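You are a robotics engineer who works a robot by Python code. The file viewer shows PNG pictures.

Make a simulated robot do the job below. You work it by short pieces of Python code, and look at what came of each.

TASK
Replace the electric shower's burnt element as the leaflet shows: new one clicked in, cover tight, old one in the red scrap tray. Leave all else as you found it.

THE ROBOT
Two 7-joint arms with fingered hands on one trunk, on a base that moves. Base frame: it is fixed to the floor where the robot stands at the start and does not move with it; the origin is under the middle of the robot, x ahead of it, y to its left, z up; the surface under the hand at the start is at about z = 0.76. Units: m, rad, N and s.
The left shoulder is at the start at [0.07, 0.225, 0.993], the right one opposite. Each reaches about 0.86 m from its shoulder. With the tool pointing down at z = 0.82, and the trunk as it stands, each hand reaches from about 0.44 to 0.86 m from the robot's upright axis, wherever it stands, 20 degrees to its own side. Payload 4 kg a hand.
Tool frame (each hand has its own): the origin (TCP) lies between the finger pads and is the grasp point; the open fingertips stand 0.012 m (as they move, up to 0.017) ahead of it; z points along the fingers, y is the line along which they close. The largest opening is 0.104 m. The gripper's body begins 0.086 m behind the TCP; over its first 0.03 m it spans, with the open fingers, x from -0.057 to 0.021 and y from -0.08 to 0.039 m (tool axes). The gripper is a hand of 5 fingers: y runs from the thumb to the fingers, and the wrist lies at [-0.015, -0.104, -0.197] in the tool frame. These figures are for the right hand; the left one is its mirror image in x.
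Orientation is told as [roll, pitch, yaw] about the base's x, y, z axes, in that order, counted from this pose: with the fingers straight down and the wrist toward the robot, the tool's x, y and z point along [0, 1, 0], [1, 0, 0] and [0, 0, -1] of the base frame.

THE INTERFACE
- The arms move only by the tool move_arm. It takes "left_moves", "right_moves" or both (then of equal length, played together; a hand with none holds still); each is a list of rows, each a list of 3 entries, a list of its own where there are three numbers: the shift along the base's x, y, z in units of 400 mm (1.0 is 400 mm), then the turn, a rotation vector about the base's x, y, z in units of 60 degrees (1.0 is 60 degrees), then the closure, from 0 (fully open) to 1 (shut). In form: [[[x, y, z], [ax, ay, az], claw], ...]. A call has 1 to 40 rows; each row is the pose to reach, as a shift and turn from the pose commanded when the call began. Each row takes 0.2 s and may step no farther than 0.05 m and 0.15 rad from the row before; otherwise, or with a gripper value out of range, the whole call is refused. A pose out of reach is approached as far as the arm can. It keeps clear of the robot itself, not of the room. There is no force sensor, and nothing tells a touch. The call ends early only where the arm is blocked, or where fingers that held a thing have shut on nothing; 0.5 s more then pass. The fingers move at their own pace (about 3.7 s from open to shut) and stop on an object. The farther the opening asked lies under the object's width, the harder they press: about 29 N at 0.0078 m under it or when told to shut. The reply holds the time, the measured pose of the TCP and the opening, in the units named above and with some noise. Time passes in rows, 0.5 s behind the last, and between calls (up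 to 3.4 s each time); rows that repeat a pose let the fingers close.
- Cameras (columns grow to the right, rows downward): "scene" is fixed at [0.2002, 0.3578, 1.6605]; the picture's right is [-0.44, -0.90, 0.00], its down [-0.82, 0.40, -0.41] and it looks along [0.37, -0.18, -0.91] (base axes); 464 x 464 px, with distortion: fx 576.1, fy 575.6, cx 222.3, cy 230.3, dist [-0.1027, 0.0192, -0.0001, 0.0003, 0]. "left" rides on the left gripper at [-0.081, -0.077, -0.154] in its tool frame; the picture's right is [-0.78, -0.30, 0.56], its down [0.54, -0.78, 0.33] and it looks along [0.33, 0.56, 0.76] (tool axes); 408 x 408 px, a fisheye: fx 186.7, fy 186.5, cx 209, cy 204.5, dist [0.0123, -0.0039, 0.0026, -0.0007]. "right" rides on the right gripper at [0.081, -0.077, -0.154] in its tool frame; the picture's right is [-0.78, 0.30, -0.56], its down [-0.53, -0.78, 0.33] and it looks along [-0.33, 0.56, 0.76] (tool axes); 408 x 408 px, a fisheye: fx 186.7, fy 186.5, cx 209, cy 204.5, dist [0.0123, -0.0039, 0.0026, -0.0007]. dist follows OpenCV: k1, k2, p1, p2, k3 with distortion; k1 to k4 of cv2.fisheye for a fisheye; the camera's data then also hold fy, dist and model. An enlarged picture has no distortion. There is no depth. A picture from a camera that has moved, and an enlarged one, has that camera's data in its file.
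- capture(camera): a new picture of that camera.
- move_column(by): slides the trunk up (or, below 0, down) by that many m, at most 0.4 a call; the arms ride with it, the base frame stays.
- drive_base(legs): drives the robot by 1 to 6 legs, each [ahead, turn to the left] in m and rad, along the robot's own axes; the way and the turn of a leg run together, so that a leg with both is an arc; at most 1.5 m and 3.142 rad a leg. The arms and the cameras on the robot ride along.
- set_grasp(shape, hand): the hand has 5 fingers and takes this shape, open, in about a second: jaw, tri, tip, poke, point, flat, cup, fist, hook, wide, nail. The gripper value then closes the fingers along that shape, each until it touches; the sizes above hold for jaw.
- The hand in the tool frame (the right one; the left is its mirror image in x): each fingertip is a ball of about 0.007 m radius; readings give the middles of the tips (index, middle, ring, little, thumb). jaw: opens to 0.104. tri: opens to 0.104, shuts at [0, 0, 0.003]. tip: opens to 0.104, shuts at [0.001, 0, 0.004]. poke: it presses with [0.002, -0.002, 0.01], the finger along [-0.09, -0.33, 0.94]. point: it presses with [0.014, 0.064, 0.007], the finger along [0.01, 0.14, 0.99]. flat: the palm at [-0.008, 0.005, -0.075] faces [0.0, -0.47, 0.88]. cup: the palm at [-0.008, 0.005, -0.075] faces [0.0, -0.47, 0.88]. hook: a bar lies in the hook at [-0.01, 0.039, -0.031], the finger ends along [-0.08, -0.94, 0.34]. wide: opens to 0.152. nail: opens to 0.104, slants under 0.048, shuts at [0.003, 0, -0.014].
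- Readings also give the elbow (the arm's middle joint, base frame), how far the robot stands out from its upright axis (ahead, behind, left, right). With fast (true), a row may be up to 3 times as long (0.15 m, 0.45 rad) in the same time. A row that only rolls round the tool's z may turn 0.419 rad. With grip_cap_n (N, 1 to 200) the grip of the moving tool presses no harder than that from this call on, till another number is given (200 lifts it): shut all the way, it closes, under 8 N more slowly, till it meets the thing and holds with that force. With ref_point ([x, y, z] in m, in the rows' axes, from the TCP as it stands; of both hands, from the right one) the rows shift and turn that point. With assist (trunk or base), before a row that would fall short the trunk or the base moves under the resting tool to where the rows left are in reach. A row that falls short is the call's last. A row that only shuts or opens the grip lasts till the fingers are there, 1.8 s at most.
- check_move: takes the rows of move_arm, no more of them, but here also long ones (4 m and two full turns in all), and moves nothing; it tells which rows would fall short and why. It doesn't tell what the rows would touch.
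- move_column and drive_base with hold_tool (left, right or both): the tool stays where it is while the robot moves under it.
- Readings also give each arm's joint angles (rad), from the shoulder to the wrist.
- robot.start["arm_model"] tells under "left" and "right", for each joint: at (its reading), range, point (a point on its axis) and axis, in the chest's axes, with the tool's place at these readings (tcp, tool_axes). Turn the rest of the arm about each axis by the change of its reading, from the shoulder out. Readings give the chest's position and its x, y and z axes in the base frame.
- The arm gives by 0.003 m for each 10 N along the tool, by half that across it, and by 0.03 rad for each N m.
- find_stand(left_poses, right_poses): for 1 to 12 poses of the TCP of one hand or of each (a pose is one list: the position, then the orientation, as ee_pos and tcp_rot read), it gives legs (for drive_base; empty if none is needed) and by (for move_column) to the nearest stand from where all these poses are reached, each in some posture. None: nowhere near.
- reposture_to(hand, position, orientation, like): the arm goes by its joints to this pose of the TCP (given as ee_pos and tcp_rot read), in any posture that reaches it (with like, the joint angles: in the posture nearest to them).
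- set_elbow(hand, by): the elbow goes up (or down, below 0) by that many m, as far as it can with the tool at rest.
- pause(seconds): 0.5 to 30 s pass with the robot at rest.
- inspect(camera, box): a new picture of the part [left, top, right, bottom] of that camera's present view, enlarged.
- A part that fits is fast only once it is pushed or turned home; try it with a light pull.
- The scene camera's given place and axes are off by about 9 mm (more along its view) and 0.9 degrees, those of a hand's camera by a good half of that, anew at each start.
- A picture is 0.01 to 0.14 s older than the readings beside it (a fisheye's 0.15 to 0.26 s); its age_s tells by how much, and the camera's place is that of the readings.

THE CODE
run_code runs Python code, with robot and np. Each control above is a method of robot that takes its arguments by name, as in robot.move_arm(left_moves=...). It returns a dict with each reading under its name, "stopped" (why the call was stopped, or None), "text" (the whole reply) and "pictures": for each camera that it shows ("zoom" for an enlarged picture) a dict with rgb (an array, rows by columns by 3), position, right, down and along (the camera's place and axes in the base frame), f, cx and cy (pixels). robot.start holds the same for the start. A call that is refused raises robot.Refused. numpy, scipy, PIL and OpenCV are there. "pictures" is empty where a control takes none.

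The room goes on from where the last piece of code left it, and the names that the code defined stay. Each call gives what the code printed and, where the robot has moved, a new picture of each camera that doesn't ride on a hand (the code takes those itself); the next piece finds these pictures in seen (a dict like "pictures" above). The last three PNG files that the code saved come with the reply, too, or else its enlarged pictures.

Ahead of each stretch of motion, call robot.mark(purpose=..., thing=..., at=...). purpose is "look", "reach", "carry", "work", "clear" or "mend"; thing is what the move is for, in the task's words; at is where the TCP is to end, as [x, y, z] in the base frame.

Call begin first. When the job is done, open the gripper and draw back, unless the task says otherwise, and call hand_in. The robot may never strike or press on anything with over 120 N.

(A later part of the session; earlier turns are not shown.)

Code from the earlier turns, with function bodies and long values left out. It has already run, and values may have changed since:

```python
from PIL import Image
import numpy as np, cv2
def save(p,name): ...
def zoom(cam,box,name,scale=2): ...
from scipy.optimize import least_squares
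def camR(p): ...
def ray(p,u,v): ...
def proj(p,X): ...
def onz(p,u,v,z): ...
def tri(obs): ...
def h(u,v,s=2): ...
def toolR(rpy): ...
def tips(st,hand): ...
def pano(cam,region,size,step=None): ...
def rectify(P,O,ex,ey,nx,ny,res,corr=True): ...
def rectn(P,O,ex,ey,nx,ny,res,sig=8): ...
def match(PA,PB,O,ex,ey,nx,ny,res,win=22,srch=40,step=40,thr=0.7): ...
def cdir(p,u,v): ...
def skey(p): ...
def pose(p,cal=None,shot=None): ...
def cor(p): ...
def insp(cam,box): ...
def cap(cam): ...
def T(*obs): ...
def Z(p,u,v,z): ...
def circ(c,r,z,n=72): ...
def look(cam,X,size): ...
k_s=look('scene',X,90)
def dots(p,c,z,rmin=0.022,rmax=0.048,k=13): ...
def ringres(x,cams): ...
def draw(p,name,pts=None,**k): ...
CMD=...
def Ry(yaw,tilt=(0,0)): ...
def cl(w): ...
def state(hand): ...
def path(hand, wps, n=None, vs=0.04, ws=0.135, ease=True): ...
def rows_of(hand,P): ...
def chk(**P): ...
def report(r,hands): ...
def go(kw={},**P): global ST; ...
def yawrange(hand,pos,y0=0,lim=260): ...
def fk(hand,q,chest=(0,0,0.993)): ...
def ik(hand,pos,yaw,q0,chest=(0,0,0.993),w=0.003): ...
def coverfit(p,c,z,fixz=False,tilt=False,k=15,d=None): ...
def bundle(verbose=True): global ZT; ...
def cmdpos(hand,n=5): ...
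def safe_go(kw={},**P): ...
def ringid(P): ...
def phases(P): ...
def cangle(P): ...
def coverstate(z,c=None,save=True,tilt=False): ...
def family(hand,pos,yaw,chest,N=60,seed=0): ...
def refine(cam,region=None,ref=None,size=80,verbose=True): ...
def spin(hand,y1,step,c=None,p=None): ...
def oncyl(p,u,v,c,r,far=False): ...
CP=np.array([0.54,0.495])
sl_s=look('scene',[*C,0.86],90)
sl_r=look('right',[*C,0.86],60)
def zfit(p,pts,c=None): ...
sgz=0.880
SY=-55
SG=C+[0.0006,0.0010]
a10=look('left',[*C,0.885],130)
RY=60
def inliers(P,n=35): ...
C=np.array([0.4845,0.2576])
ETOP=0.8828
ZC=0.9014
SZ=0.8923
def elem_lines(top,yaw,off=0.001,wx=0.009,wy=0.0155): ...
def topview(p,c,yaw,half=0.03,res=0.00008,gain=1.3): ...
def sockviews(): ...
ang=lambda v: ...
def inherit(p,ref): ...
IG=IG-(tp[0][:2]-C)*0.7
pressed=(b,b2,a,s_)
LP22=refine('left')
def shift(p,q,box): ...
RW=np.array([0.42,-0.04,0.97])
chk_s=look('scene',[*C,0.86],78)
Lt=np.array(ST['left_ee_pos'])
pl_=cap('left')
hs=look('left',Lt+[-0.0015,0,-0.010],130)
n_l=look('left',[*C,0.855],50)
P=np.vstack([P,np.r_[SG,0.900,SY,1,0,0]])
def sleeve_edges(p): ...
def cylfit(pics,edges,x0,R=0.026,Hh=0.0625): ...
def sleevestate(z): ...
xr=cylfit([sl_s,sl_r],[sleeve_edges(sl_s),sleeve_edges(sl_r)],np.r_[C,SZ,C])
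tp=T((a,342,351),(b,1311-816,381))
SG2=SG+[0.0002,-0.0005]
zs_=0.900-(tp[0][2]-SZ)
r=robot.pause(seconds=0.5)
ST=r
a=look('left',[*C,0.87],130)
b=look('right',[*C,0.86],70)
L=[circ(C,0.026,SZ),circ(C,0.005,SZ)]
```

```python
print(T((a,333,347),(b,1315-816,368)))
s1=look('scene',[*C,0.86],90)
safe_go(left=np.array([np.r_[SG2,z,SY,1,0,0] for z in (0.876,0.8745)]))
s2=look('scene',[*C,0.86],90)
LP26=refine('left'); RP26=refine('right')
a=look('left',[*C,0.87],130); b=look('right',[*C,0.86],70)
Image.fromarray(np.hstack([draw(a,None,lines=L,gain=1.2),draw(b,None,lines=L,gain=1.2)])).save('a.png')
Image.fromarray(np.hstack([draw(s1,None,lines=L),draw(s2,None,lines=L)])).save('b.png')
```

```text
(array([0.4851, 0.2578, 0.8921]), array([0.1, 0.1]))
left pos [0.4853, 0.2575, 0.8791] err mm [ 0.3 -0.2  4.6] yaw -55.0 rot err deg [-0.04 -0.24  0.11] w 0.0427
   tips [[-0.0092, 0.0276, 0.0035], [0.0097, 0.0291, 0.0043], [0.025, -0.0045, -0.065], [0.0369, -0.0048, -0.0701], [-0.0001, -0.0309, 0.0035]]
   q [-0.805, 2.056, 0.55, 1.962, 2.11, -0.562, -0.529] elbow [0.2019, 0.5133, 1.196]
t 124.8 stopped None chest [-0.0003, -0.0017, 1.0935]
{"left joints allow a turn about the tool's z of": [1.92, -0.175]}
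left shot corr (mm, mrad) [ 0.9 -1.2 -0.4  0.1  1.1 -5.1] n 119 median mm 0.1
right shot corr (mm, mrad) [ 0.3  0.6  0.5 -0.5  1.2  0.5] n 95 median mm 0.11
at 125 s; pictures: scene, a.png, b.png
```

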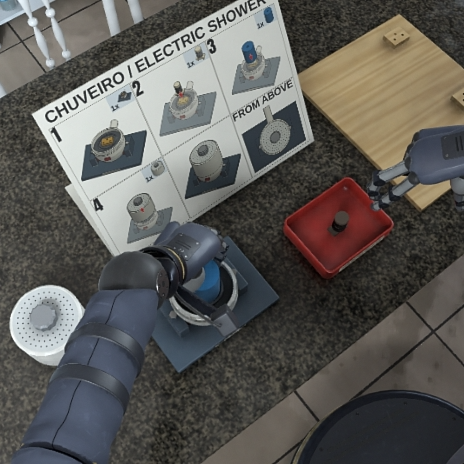

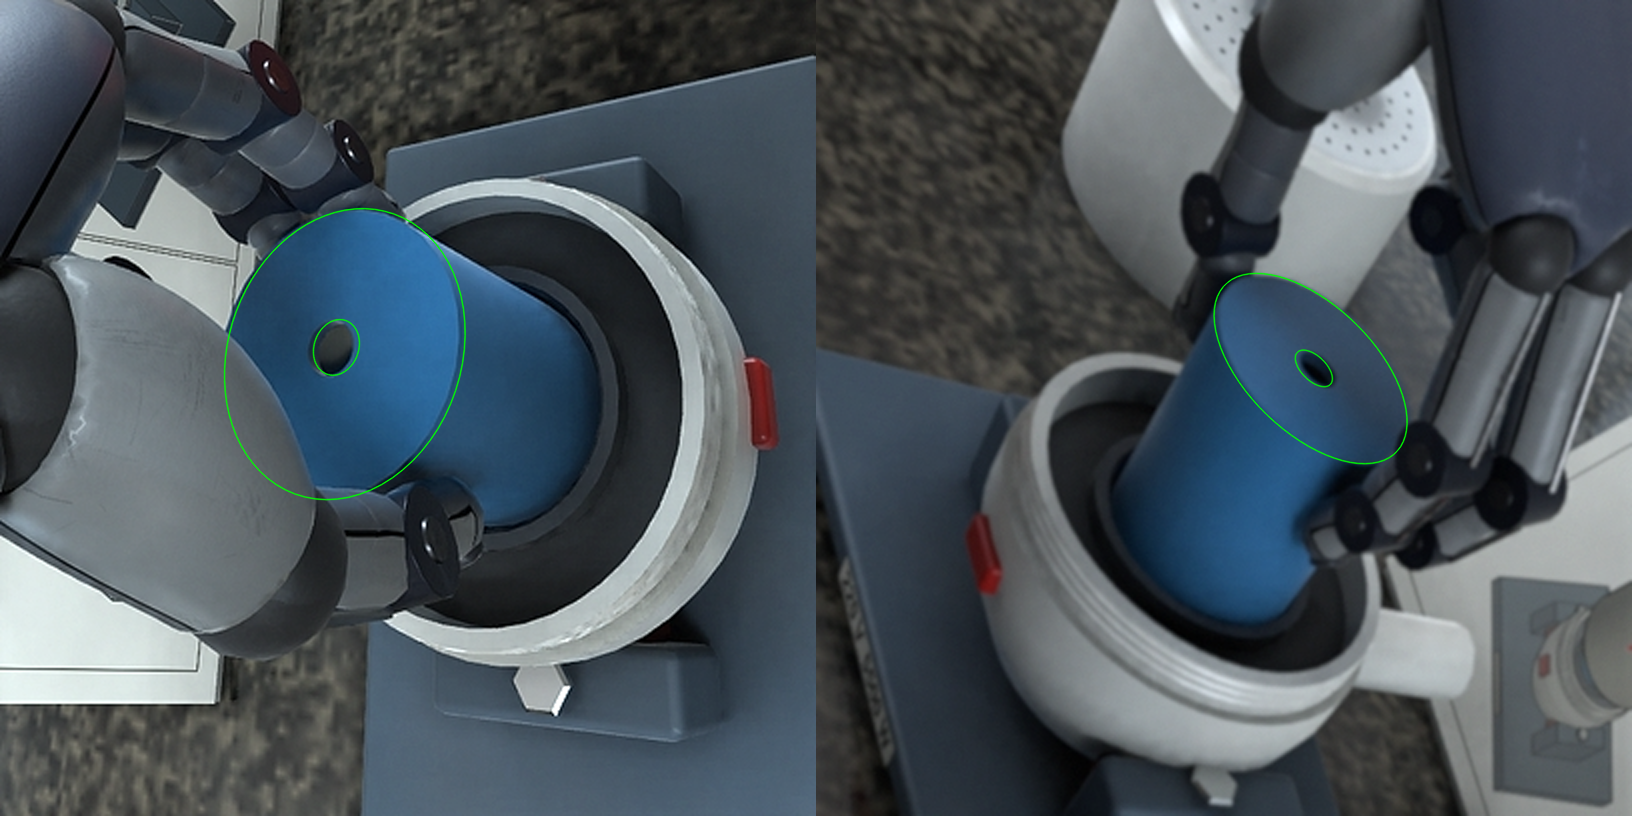

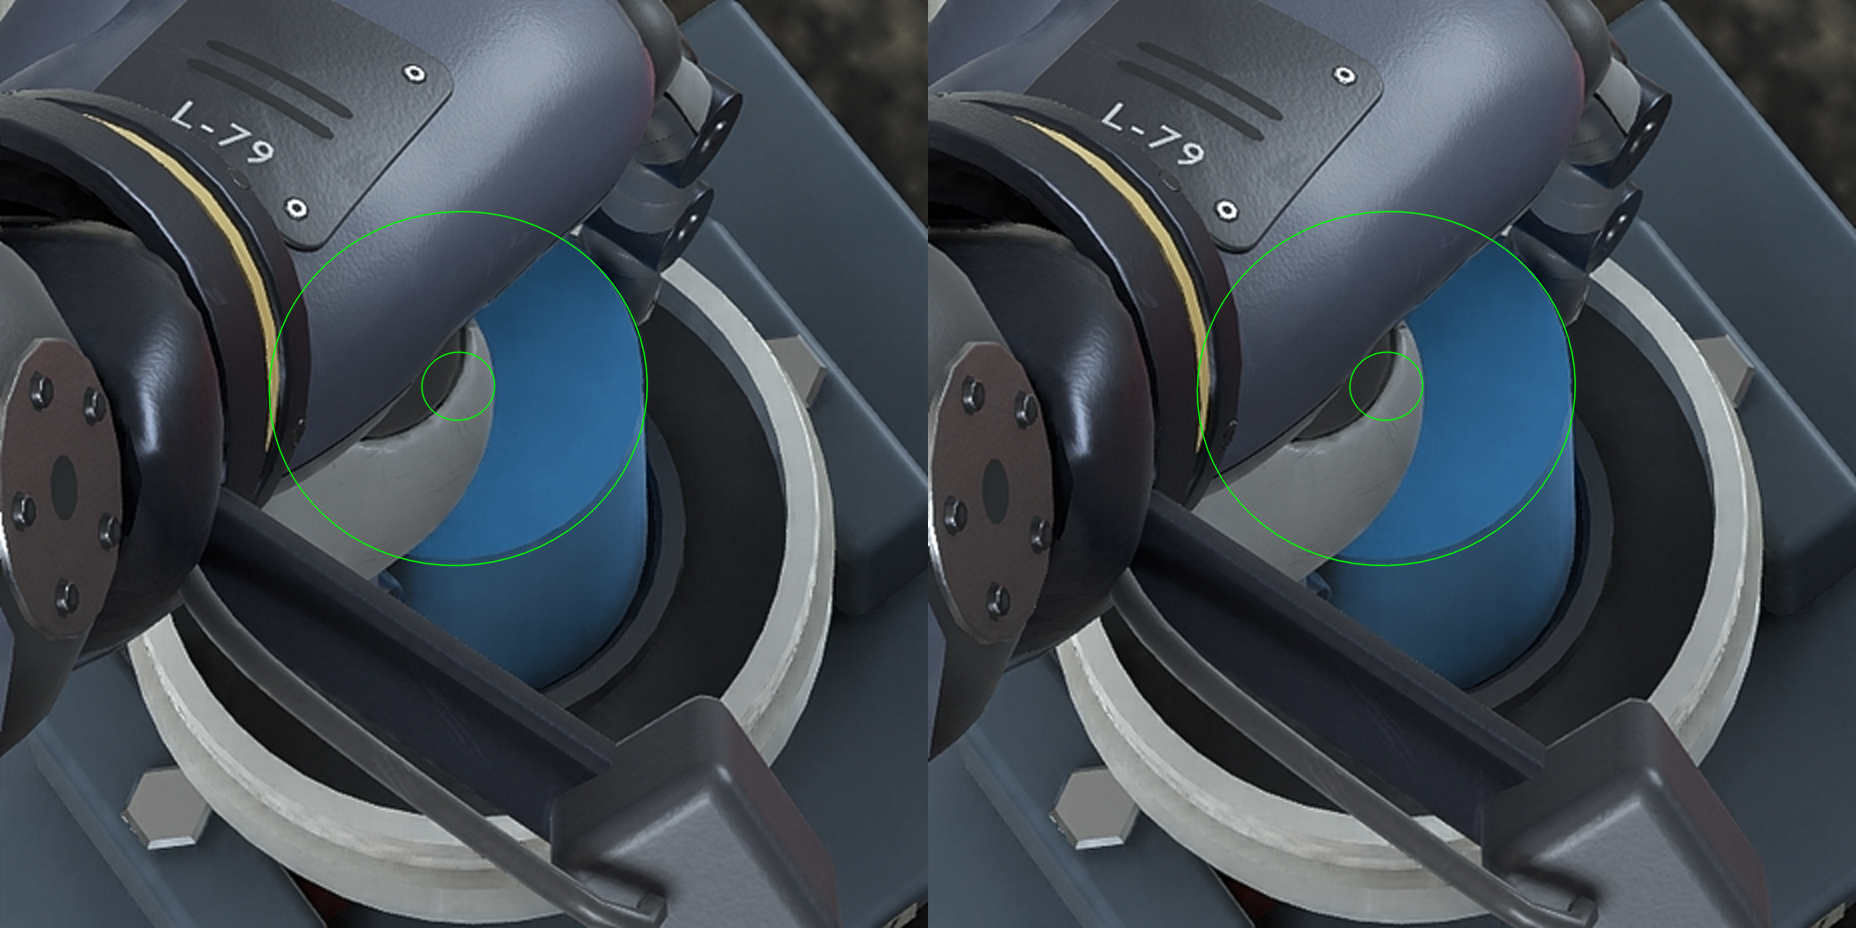

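```python
cs=look('scene',[*CP,0.832],90); f=coverfit(cs,[0.5397,0.4943],0.8310,fixz=True); print(f[:3],cangle(f[3])); CQ=f[0][:2]
assert np.linalg.norm(CQ-[0.5397,0.4943])<0.003
CY=45
robot.mark(purpose='clear',thing="blue sleeve",at=[float(SG2[0]),float(SG2[1]),0.915])
SG3=SG2+[-0.0004,0]
safe_go(left=np.array([np.r_[SG3,0.8790,SY,1,0,0],np.r_[SG3,0.8790,SY,cl(0.072),0,0]]))
robot.mark(purpose='reach',thing="shower's cover (knob)",at=[float(CQ[0]),float(CQ[1]),0.843])
P=path('left',[[*SG3,0.912,SY,cl(0.072)],[0.50,0.33,0.935,-25,cl(0.066)],[CQ[0]-0.004,CQ[1]-0.015,0.905,CY-10,cl(0.06)],[*CQ,0.868,CY,cl(0.06)]],vs=0.026,ws=0.11)
print(len(P)); safe_go(left=P)
LP27=refine('left')
a=look('left',[*CQ,0.84],130); f=coverfit(a,CQ,0.831,tilt=True); print(f[:3],cangle(f[3]))
s3=look('scene',[*C,0.86],90)
draw(a,'a.png',tips(ST,'left'),scale=1); draw(s3,'b.png',lines=L)
```

```text
(array([0.5373, 0.4948, 0.831 , 0.    , 0.    ]), 0.0019418150292434058, 76) (10.4, 0.12)
left pos [0.4843, 0.2575, 0.8787] err mm [-0.3 -0.2 -0.3] yaw -55.0 rot err deg [0.09 0.07 0.11] w 0.0745
   tips [[-0.009, 0.0422, 0.0043], [0.0088, 0.0429, 0.0041], [0.0252, -0.0072, -0.0576], [0.0358, -0.0086, -0.0628], [-0.0001, -0.0446, 0.0033]]
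   q [-0.799, 2.056, 0.546, 1.967, 2.108, -0.567, -0.522] elbow [0.2019, 0.5133, 1.196]
t 126.4 stopped None chest [0.0002, 0.0011, 1.0935]
{"left joints allow a turn about the tool's z of": [1.92, -0.175]}
23
left pos [0.5367, 0.4962, 0.8684] err mm [-0.6  1.4  0.4] yaw 45.0 rot err deg [-0.45  0.12 -0.02] w 0.0599
   tips [[-0.0088, 0.037, 0.0035], [0.0095, 0.0369, 0.0041], [0.0249, -0.0072, -0.0552], [0.0356, -0.0092, -0.0608], [0.0001, -0.0396, 0.0034]]
   q [-0.621, 2.286, 0.044, 1.77, 1.251, -0.709, 1.677] elbow [0.214, 0.4717, 1.256]
t 131.4 stopped None chest [0.0004, 0.0011, 1.0931]
{"left joints allow a turn about the tool's z of": [0.524, -1.745]}
left shot corr (mm, mrad) [ -0.9  -0.8   2.3   0.3   1.7 -14.4] n 63 median mm 0.09
(array([ 0.538 ,  0.4924,  0.8378, -0.1249,  0.0129]), 0.0013429981710552583, 65) (28.5, 0.21)
at 131 s; pictures: scene, a.png, b.png
```

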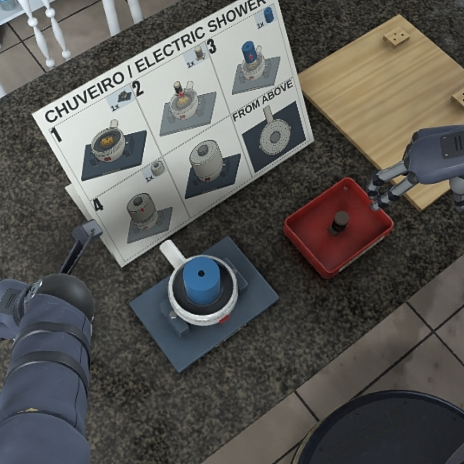

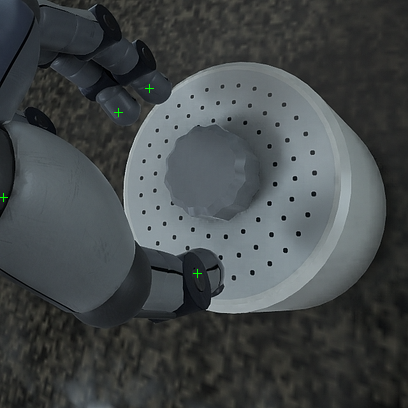

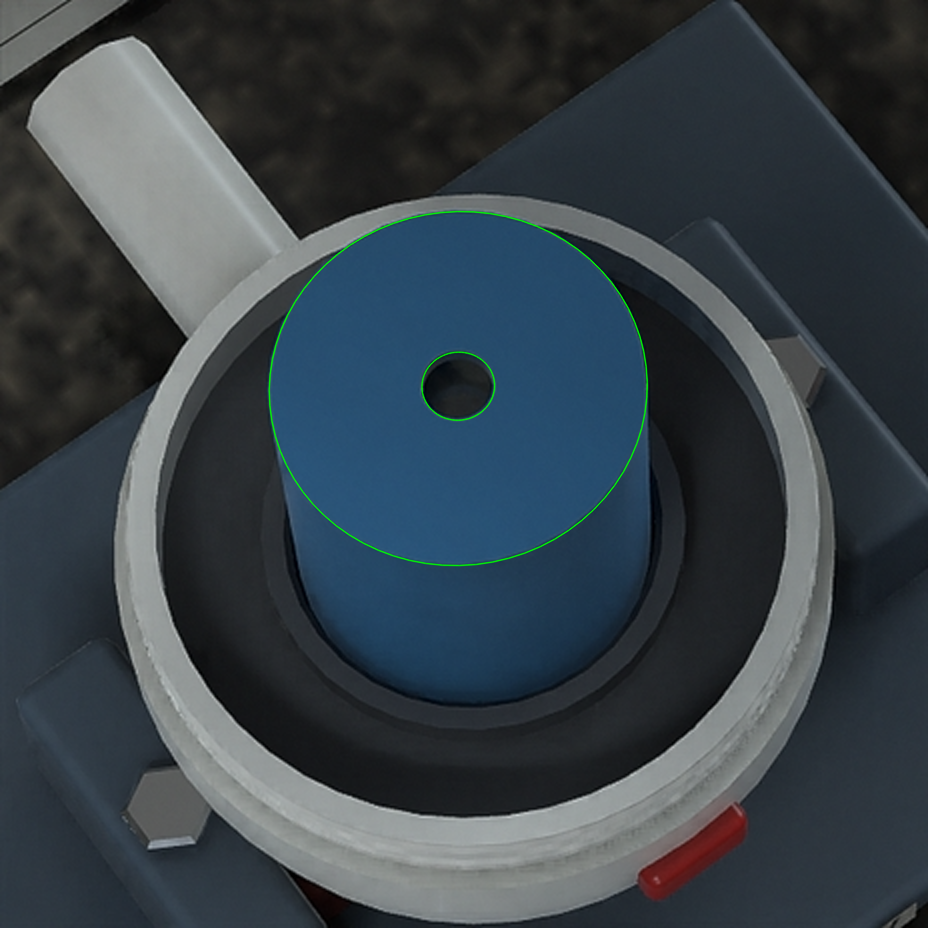

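```python
def coverfind(p,c,z,tilt=False,fixz=False,rng=0.012):
    d=dots(p,np.array(c),z,rmin=0.010,rmax=0.058,k=15); q=cor(p); X=np.array([onz(q,u,v,z)[:2] for u,v in d]); best=None
    for dx in np.arange(-rng,rng,0.0005):
        for dy in np.arange(-rng,rng,0.0005):
            r=np.linalg.norm(X-np.array(c)-[dx,dy],axis=1); e=np.minimum(np.abs(r[:,None]-[.026,.034,.042]).min(1),0.002).mean()
            if best is None or e<best[0]: best=(e,np.array(c)+[dx,dy])
    return coverfit(p,best[1],z,tilt=tilt,fixz=fixz)
f=coverfind(cs,CQ,0.831,fixz=True); print(f[:3],cangle(f[3]))
f=coverfind(a,CQ,0.831,tilt=True); print(f[:3],cangle(f[3])); CQ2=f[0][:3]
draw(a,'a.png',lines=[circ(CQ2,0.042,CQ2[2]),circ(CQ2,0.055,0.7595)])
```

```text
(array([0.544 , 0.4901, 0.831 , 0.    , 0.    ]), 4.551975039930253e-05, 82) (141.6, 0.96)
(array([ 0.5442,  0.4903,  0.8306,  0.0005, -0.    ]), 5.751550090121217e-05, 74) (141.6, 0.92)
at 131 s; pictures: a.png
```

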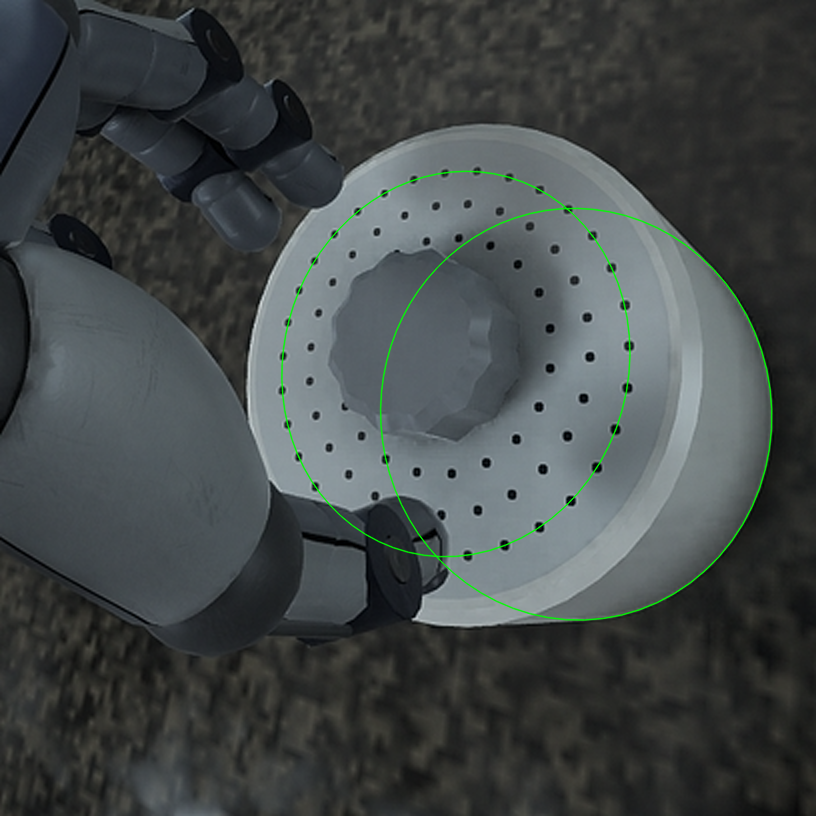

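```python
G=np.array([0.5447,0.4903]); kz=0.8432
robot.mark(purpose='reach',thing="shower's cover (knob)",at=[float(G[0]),float(G[1]),kz])
P=np.array([np.r_[(G+CQ)/2,0.865,CY,cl(0.058),0,0],np.r_[G,0.858,CY,cl(0.056),0,0],np.r_[G,0.849,CY,cl(0.054),0,0],np.r_[G,kz,CY,cl(0.05),0,0],np.r_[G,kz,CY,1,0,0]])
safe_go(dict(grip_cap_n=18),left=P)
a=look('left',[*G,0.84],130); f=coverfind(a,G,0.831,tilt=True); print(f[:3],cangle(f[3])); draw(a,'b.png',scale=1)
assert 0.025<ST['left_width']<0.036
TG=C+[0.0003,0.0003]; TY=102
P=path('left',[[*G,0.875,CY,1],[0.525,0.425,0.975,60,1],[TG[0]+0.006,TG[1]+0.045,1.008,82,1],[*TG,0.995,92,1],[*TG,0.965,100,1],[*TG,0.94,TY,1]],vs=0.025,ws=0.1)
P=np.vstack([P,np.r_[TG,0.933,TY,1,0,0],np.r_[TG,0.929,TY,1,0,0]]); print(len(P))
robot.mark(purpose='carry',thing="shower's cover: back on the body",at=[float(TG[0]),float(TG[1]),0.92])
safe_go(left=P)
r=robot.pause(seconds=0.5); ST=r
LP28=refine('left'); RP28=refine('right')
def coverstate(z,tilt=True):
    a=look('left',[*C,z+0.008],130); b=look('right',[*C,z-0.03],80); out={}
    for nm,p in (('left',a),('right',b)):
        try:
            f=coverfind(p,C,z,tilt=tilt,rng=0.006); x=f[0]; out[nm]=x
            print(nm,'top off mm',np.round((x[:2]-C)*1000,1),'rise mm',round((x[2]-ZC)*1000,2),'tilt mrad',np.round(x[3:]*1000,1),'bottom off',np.round((x[:2]-C-0.071*x[3:])*1000,1),'res',round(f[1]*1000,2),f[2],'angle',cangle(f[3]))
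        except Exception as e: print(nm,e)
    Image.fromarray(np.hstack([draw(a,None,gain=1.2),draw(b,None,gain=1.2)])).save('a.png')
    return out,a,b
w1=coverstate(0.917)
```

```text
left pos [0.5438, 0.4908, 0.8429] err mm [-0.9  0.5 -0.3] yaw 45.0 rot err deg [-0.36  0.04  0.09] w 0.0305
   tips [[-0.0087, 0.0223, 0.0045], [0.0085, 0.0223, 0.0021], [0.0245, -0.0073, -0.0603], [0.0355, -0.0083, -0.0663], [0.0003, -0.0224, 0.0031]]
   q [-0.719, 2.292, 0.087, 1.744, 1.189, -0.693, 1.751] elbow [0.2297, 0.4725, 1.2438]
t 134.2 stopped None chest [0.0002, 0.0011, 1.0932]
{"left joints allow a turn about the tool's z of": [0.524, -1.571]}
(array([ 0.5443,  0.4909,  0.8321, -0.0005, -0.0003]), 5.1175977001473305e-05, 50) (141.0, 0.76)
20
left pos [0.4843, 0.2578, 0.9291] err mm [-0.5 -0.1  0.1] yaw 102.0 rot err deg [-0.19  0.08  0.04] w 0.0295
   tips [[-0.0087, 0.0223, 0.0045], [0.0085, 0.0223, 0.0021], [0.0252, -0.004, -0.0666], [0.0374, -0.0057, -0.0712], [-0.0011, -0.0242, 0.0037]]
   q [-1.031, 2.562, 0.958, 1.801, 1.751, -1.815, 2.803] elbow [0.3207, 0.3903, 1.2299]
t 138.5 stopped None chest [0.0005, 0.0003, 1.0931]
{"left joints allow a turn about the tool's z of": [5.236, -0.175]}
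left shot corr (mm, mrad) [ 1.5 -0.3  0.3  2.1  0.  -3.1] n 84 median mm 0.09
right shot corr (mm, mrad) [-0.  -0.2  1.6 -0.   0.9 -0.6] n 96 median mm 0.11
left top off mm [1.4 0.4] rise mm 15.02 tilt mrad [-9.9 -5.7] bottom off [2.1 0.8] res 0.08 48 angle (19.2, 0.79)
right top off mm [1.2 0.8] rise mm 14.83 tilt mrad [10.4 -4.8] bottom off [0.5 1.2] res 0.07 42 angle (19.2, 0.89)
at 139 s; pictures: scene, b.png, a.png
```

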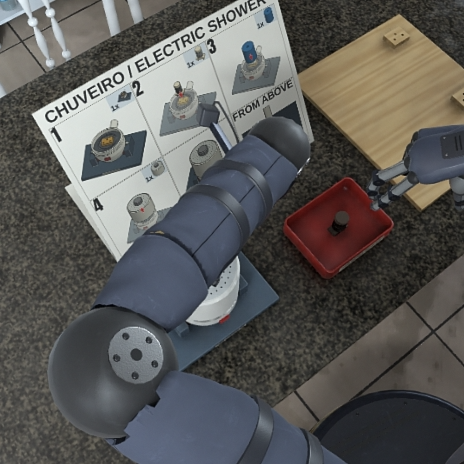

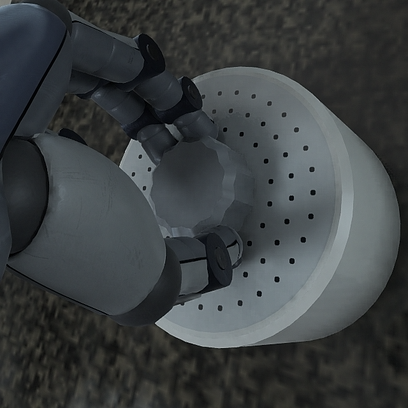

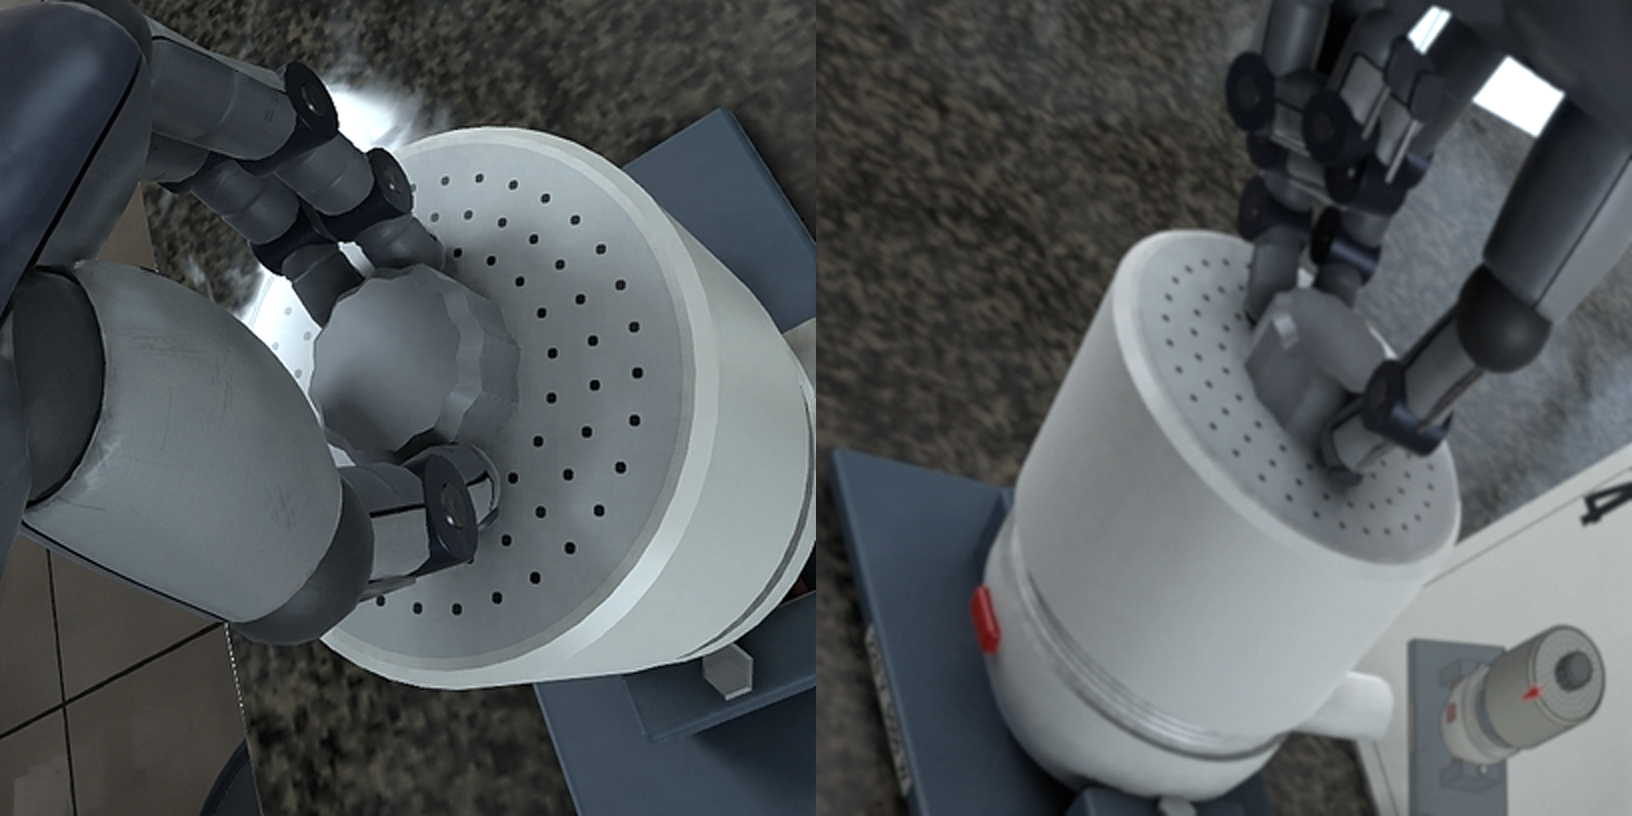

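```python
TG1=TG+[-0.0012,-0.0008]
robot.mark(purpose='carry',thing="shower's cover: onto the thread",at=[float(TG1[0]),float(TG1[1]),0.92])
safe_go(left=np.array([np.r_[TG1,z,TY,1,0,0] for z in (0.9275,0.9245,0.9215,0.9185)]))
r=robot.pause(seconds=0.5); ST=r
LP29=refine('left'); RP29=refine('right')
w2=coverstate(0.9075)
```

```text
left pos [0.4831, 0.2567, 0.9195] err mm [-0.5 -0.4  1. ] yaw 102.0 rot err deg [-0.11 -0.02  0.04] w 0.0288
   tips [[-0.0087, 0.0223, 0.0045], [0.0085, 0.022, 0.004], [0.0252, -0.004, -0.0666], [0.0374, -0.0057, -0.0712], [-0.0009, -0.023, 0.0024]]
   q [-1.045, 2.567, 0.949, 1.808, 1.742, -1.801, 2.819] elbow [0.323, 0.3922, 1.2247]
t 140.0 stopped None chest [0.0003, 0.0004, 1.0932]
{"left joints allow a turn about the tool's z of": [5.061, -0.175]}
left shot corr (mm, mrad) [-0.9 -0.9  0.3  1.5  1.5 -4.1] n 85 median mm 0.11
right shot corr (mm, mrad) [-0.1 -0.2  1.6 -0.1  0.8 -0.5] n 97 median mm 0.1
left top off mm [ 0.3 -0.3] rise mm 6.53 tilt mrad [-2.2  2.1] bottom off [ 0.5 -0.4] res 0.07 53 angle (19.0, 0.72)
right top off mm [ 0.  -0.3] rise mm 6.08 tilt mrad [-0.2 -1.8] bottom off [ 0.  -0.2] res 0.07 50 angle (19.0, 0.91)
at 141 s; pictures: scene, a.png
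```

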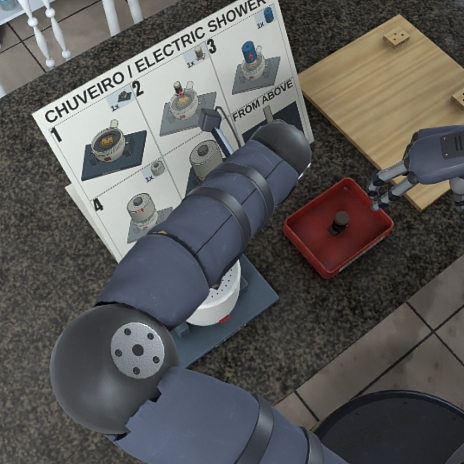

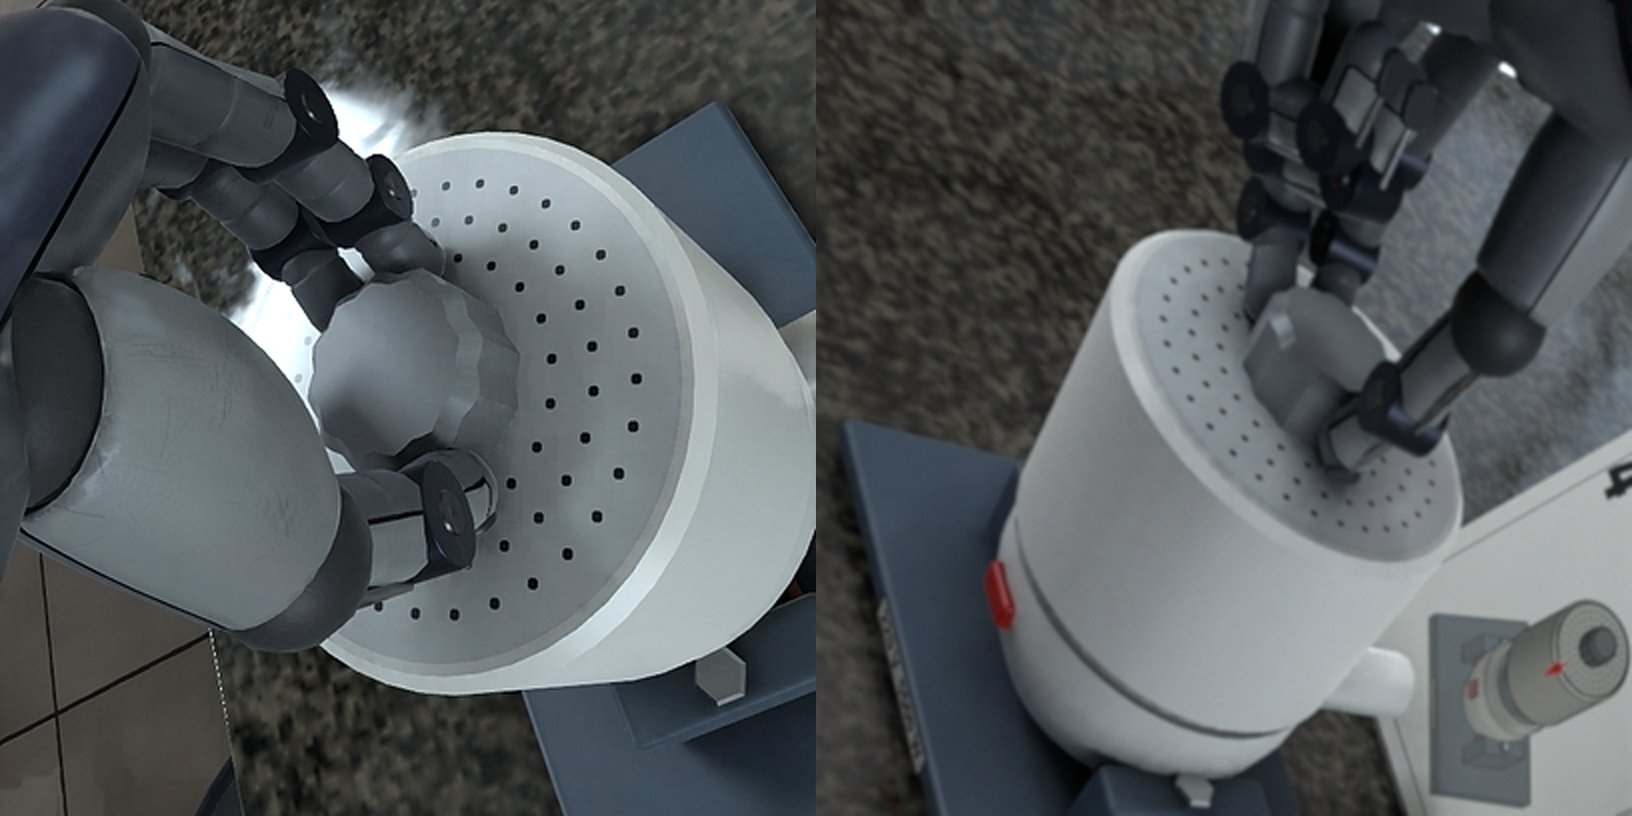

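```python
def stroke(y1,z1,kw={},xy=None):
    xy=C if xy is None else xy
    for ws in (0.125,0.12,0.11,0.1,0.09):
        P=path('left',[[*xy,z1,y1,1]],ws=ws)
        if 'fall short' not in robot.check_move(left_moves=rows_of('left',P[:40]))['text']: break
    print('ws',ws,len(P))
    for i in range(0,len(P),40):
        r=safe_go(kw,left=P[i:i+40])
        if r['stopped'] or any('out of reach' in k for k in r): raise RuntimeError('stopped')
    return r
robot.mark(purpose='work',thing="shower's cover: screw on",at=[float(C[0]),float(C[1]),0.916])
stroke(-168,0.9157)
LP30=refine('left'); RP30=refine('right')
w3=coverstate(0.9055)
```

```text
ws 0.125 38
left pos [0.4843, 0.2574, 0.918] err mm [-0.2 -0.2  2.3] yaw -168.0 rot err deg [-0.28 -0.06 -0.11] w 0.0296
   tips [[-0.0084, 0.0213, 0.0038], [0.009, 0.0202, 0.0024], [0.0252, -0.004, -0.0666], [0.0374, -0.0057, -0.0712], [-0.0004, -0.0237, 0.003]]
   q [-1.166, 2.492, 0.955, 1.37, 2.417, -1.77, -2.388] elbow [0.3256, 0.4121, 1.1877]
t 148.5 stopped None chest [-0.0004, 0.0003, 1.0931]
{"left joints allow a turn about the tool's z of": [0.349, -2.443]}
left shot corr (mm, mrad) [-0.6 -1.1 -1.   3.7  1.8 13.5] n 84 median mm 0.09
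right shot corr (mm, mrad) [-0.1 -0.   1.5 -0.3  0.9 -0.5] n 93 median mm 0.1
left top off mm [0.4 0.2] rise mm 4.1 tilt mrad [-0.3  0.3] bottom off [0.4 0.2] res 0.04 47 angle (110.3, 0.92)
right top off mm [0.1 0. ] rise mm 3.53 tilt mrad [ 2.5 -1.8] bottom off [-0.1  0.2] res 0.1 40 angle (110.9, 0.95)
at 148 s; pictures: scene, a.png
```

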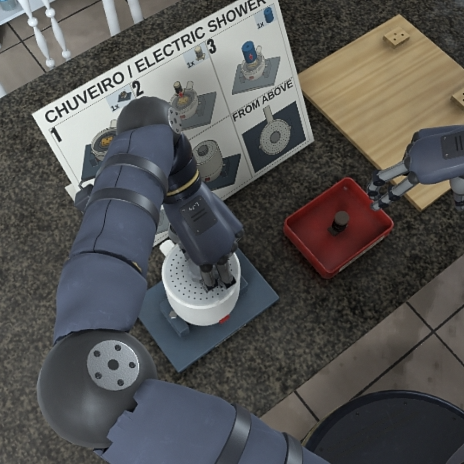

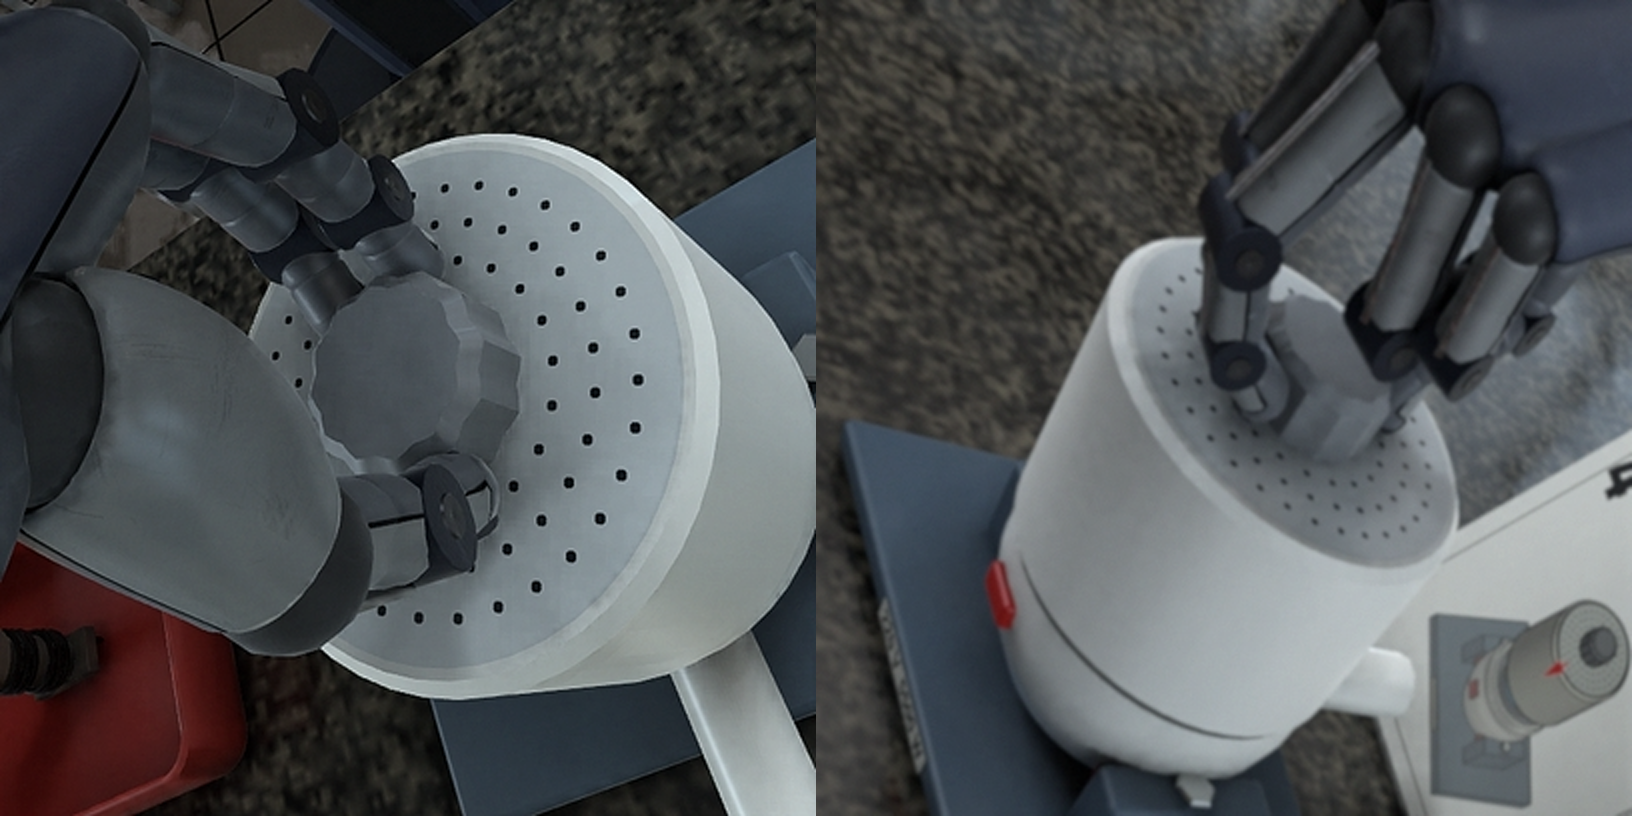

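```python
def rewind(y1,zg,kw={}):
    y0=CMD['left']['yaw']; pw_=[*C,zg+0.002]
    for step in (14,12,11,10,9):
        P=np.vstack([np.r_[C,zg,y0,1,0,0],np.r_[C,zg,y0,cl(0.056),0,0],spin('left',y1,step,cl(0.056),pw_),np.r_[C,zg,y1,cl(0.05),0,0],np.r_[C,zg,y1,1,0,0]])
        if 'fall short' not in robot.check_move(left_moves=rows_of('left',P))['text']: break
    print('step',step,len(P))
    robot.mark(purpose='reach',thing="shower's cover (knob): next stroke",at=[float(C[0]),float(C[1]),float(zg)])
    r=safe_go(kw,left=P); assert r['stopped'] is None and 0.023<r['left_width']<0.04
    return r
rewind(103,0.9174)
robot.mark(purpose='work',thing="shower's cover: screw on",at=[float(C[0]),float(C[1]),0.9148])
stroke(-169,0.9148)
LP31=refine('left'); RP31=refine('right')
w4=coverstate(0.903)
```

```text
step 14 26
left pos [0.4848, 0.2573, 0.917] err mm [ 0.3 -0.3 -0.4] yaw 103.0 rot err deg [-0.2  -0.16  0.13] w 0.0314
   tips [[-0.0087, 0.0224, 0.0031], [0.0095, 0.0228, 0.0051], [0.0252, -0.0069, -0.0604], [0.0368, -0.007, -0.0659], [0.0003, -0.0235, 0.0025]]
   q [-1.059, 2.567, 0.956, 1.798, 1.742, -1.805, 2.834] elbow [0.3256, 0.3905, 1.2221]
t 156.7 stopped None chest [-0.0001, 0.0005, 1.0927]
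{"left joints allow a turn about the tool's z of": [5.061, -0.175]}
ws 0.125 38
left pos [0.484, 0.2582, 0.915] err mm [-0.5  0.6  0.2] yaw -169.0 rot err deg [-0.32 -0.18  0.09] w 0.0295
   tips [[-0.0087, 0.0224, 0.0031], [0.0098, 0.0222, 0.0047], [0.0248, -0.0045, -0.0668], [0.0365, -0.0062, -0.0695], [-0.0011, -0.0244, 0.0035]]
   q [-1.164, 2.498, 0.944, 1.372, 2.414, -1.765, -2.402] elbow [0.325, 0.4108, 1.1914]
t 164.6 stopped None chest [-0.0004, 0.0003, 1.0933]
{"left joints allow a turn about the tool's z of": [0.349, -2.443]}
left shot corr (mm, mrad) [ 0.5 -0.7 -0.4 -1.1  1.3 35. ] n 84 median mm 0.08
right shot corr (mm, mrad) [-0.  -0.3  1.6  0.   0.8 -0.6] n 93 median mm 0.1
left top off mm [0.4 0.2] rise mm 1.95 tilt mrad [-1.4  0.6] bottom off [0.5 0.1] res 0.06 52 angle (20.2, 0.8)
right top off mm [0.  0.1] rise mm 1.38 tilt mrad [ 2.2 -3. ] bottom off [-0.1  0.3] res 0.08 41 angle (21.2, 0.88)
at 165 s; pictures: scene, a.png
```

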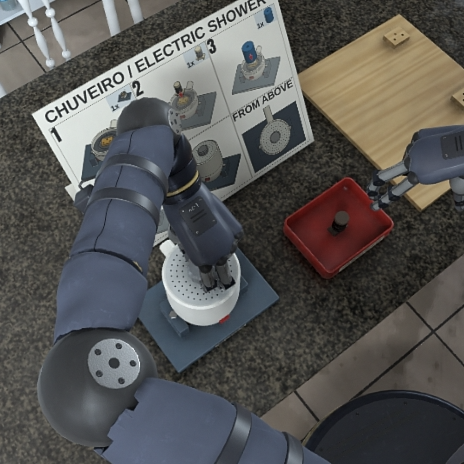

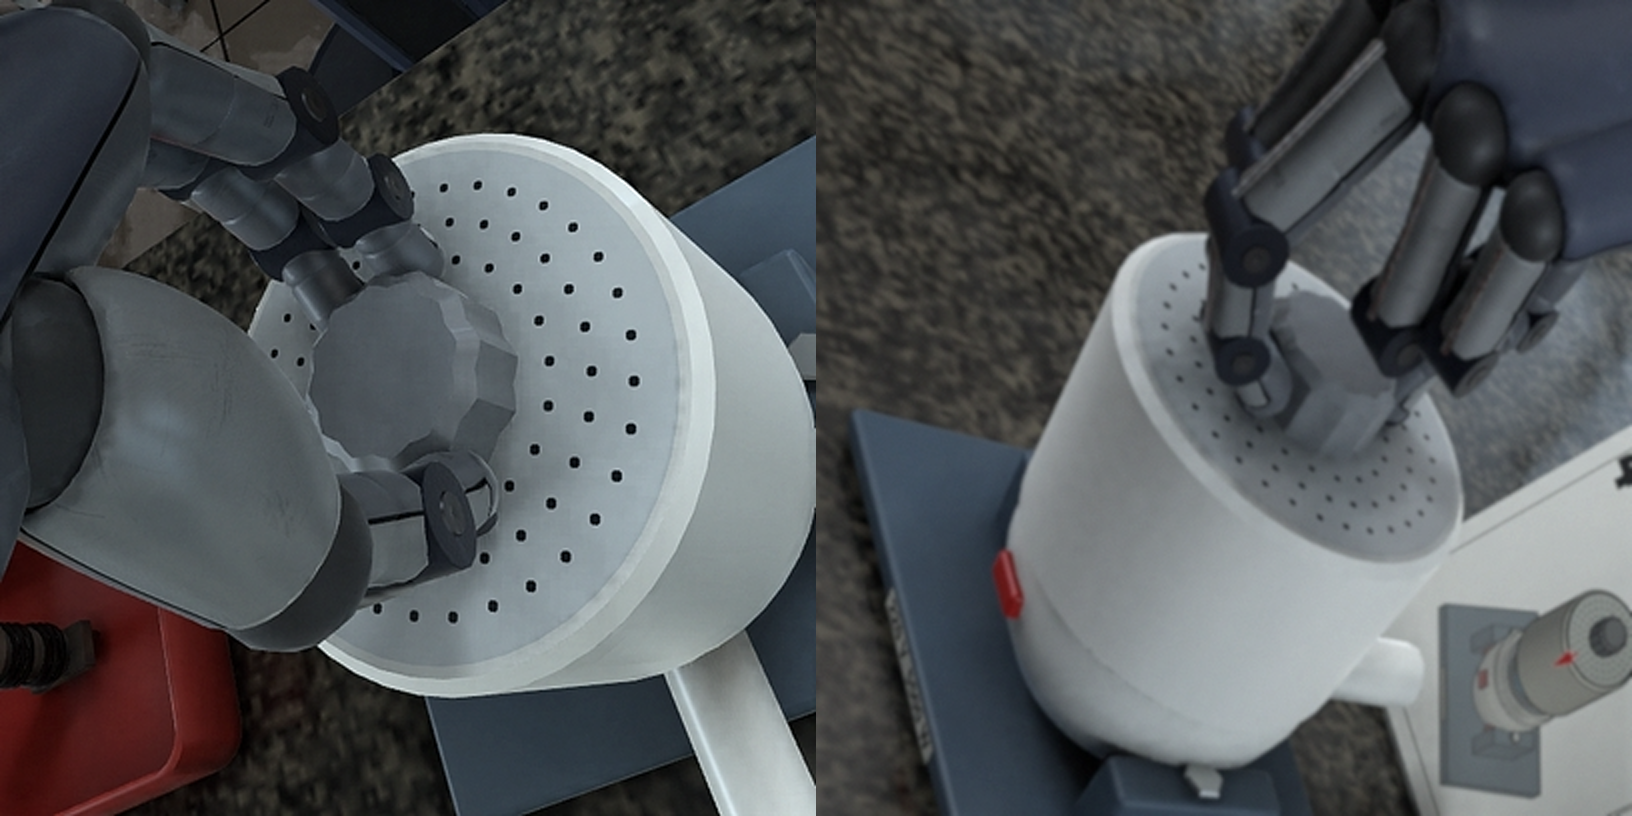

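```python
rewind(95,0.9153)
robot.mark(purpose='work',thing="shower's cover: screw tight",at=[float(C[0]),float(C[1]),0.9136])
stroke(-75,0.9137)
LP32=refine('left'); RP32=refine('right')
w5=coverstate(0.9018)
s4=look('scene',[*C,0.90],90); f=coverfind(s4,C,ZC,fixz=True,rng=0.003); print('scene',f[:3],cangle(f[3])); draw(s4,'b.png',scale=1)
print('scene ref',coverfit(k_s,C,ZC,fixz=True)[:3])
```

```text
step 14 25
left pos [0.4845, 0.2583, 0.9154] err mm [0.  0.7 0.1] yaw 95.0 rot err deg [-0.11 -0.01  0.05] w 0.0308
   tips [[-0.0087, 0.0224, 0.0031], [0.0083, 0.0234, 0.0035], [0.0233, -0.0071, -0.0595], [0.0351, -0.0072, -0.0665], [0.0005, -0.0234, 0.0032]]
   q [-1.023, 2.56, 0.922, 1.859, 1.686, -1.749, 2.737] elbow [0.3185, 0.3928, 1.2288]
t 172.6 stopped None chest [0.0, 0.0005, 1.0926]
{"left joints allow a turn about the tool's z of": [4.887, -0.349]}
ws 0.125 24
left pos [0.4845, 0.2588, 0.9144] err mm [0.  1.2 0.7] yaw -75.0 rot err deg [-0.03  0.11  0.23] w 0.0293
   tips [[-0.0087, 0.0224, 0.0031], [0.0094, 0.0204, 0.0046], [0.0249, -0.0047, -0.066], [0.0368, -0.0063, -0.0713], [-0.0028, -0.0238, 0.0037]]
   q [-0.949, 2.032, 0.833, 1.819, 2.318, -0.906, -0.955] elbow [0.2083, 0.5131, 1.177]
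t 177.8 stopped None chest [-0.0002, 0.0004, 1.0926]
{"left joints allow a turn about the tool's z of": [1.92, -0.698]}
left shot corr (mm, mrad) [ 0.6  0.1 -1.6 -0.4  0.6  2.4] n 159 median mm 0.08
right shot corr (mm, mrad) [ 0.1  0.   1.3 -0.3  0.9 -0.6] n 92 median mm 0.11
left top off mm [-0.   0.2] rise mm 0.28 tilt mrad [1.1 2.1] bottom off [-0.1  0. ] res 0.07 53 angle (36.3, 0.79)
right top off mm [-0.1 -0.2] rise mm 0.15 tilt mrad [1.1 0.2] bottom off [-0.2 -0.2] res 0.08 36 angle (36.4, 0.97)
scene (array([0.4845, 0.2576, 0.9014, 0.    , 0.    ]), 9.055927053132351e-05, 55) (36.3, 0.61)
scene ref (array([0.4845, 0.2577, 0.9014, 0.    , 0.    ]), 4.356902697105758e-05, 78)
at 178 s; pictures: scene, a.png, b.png
```

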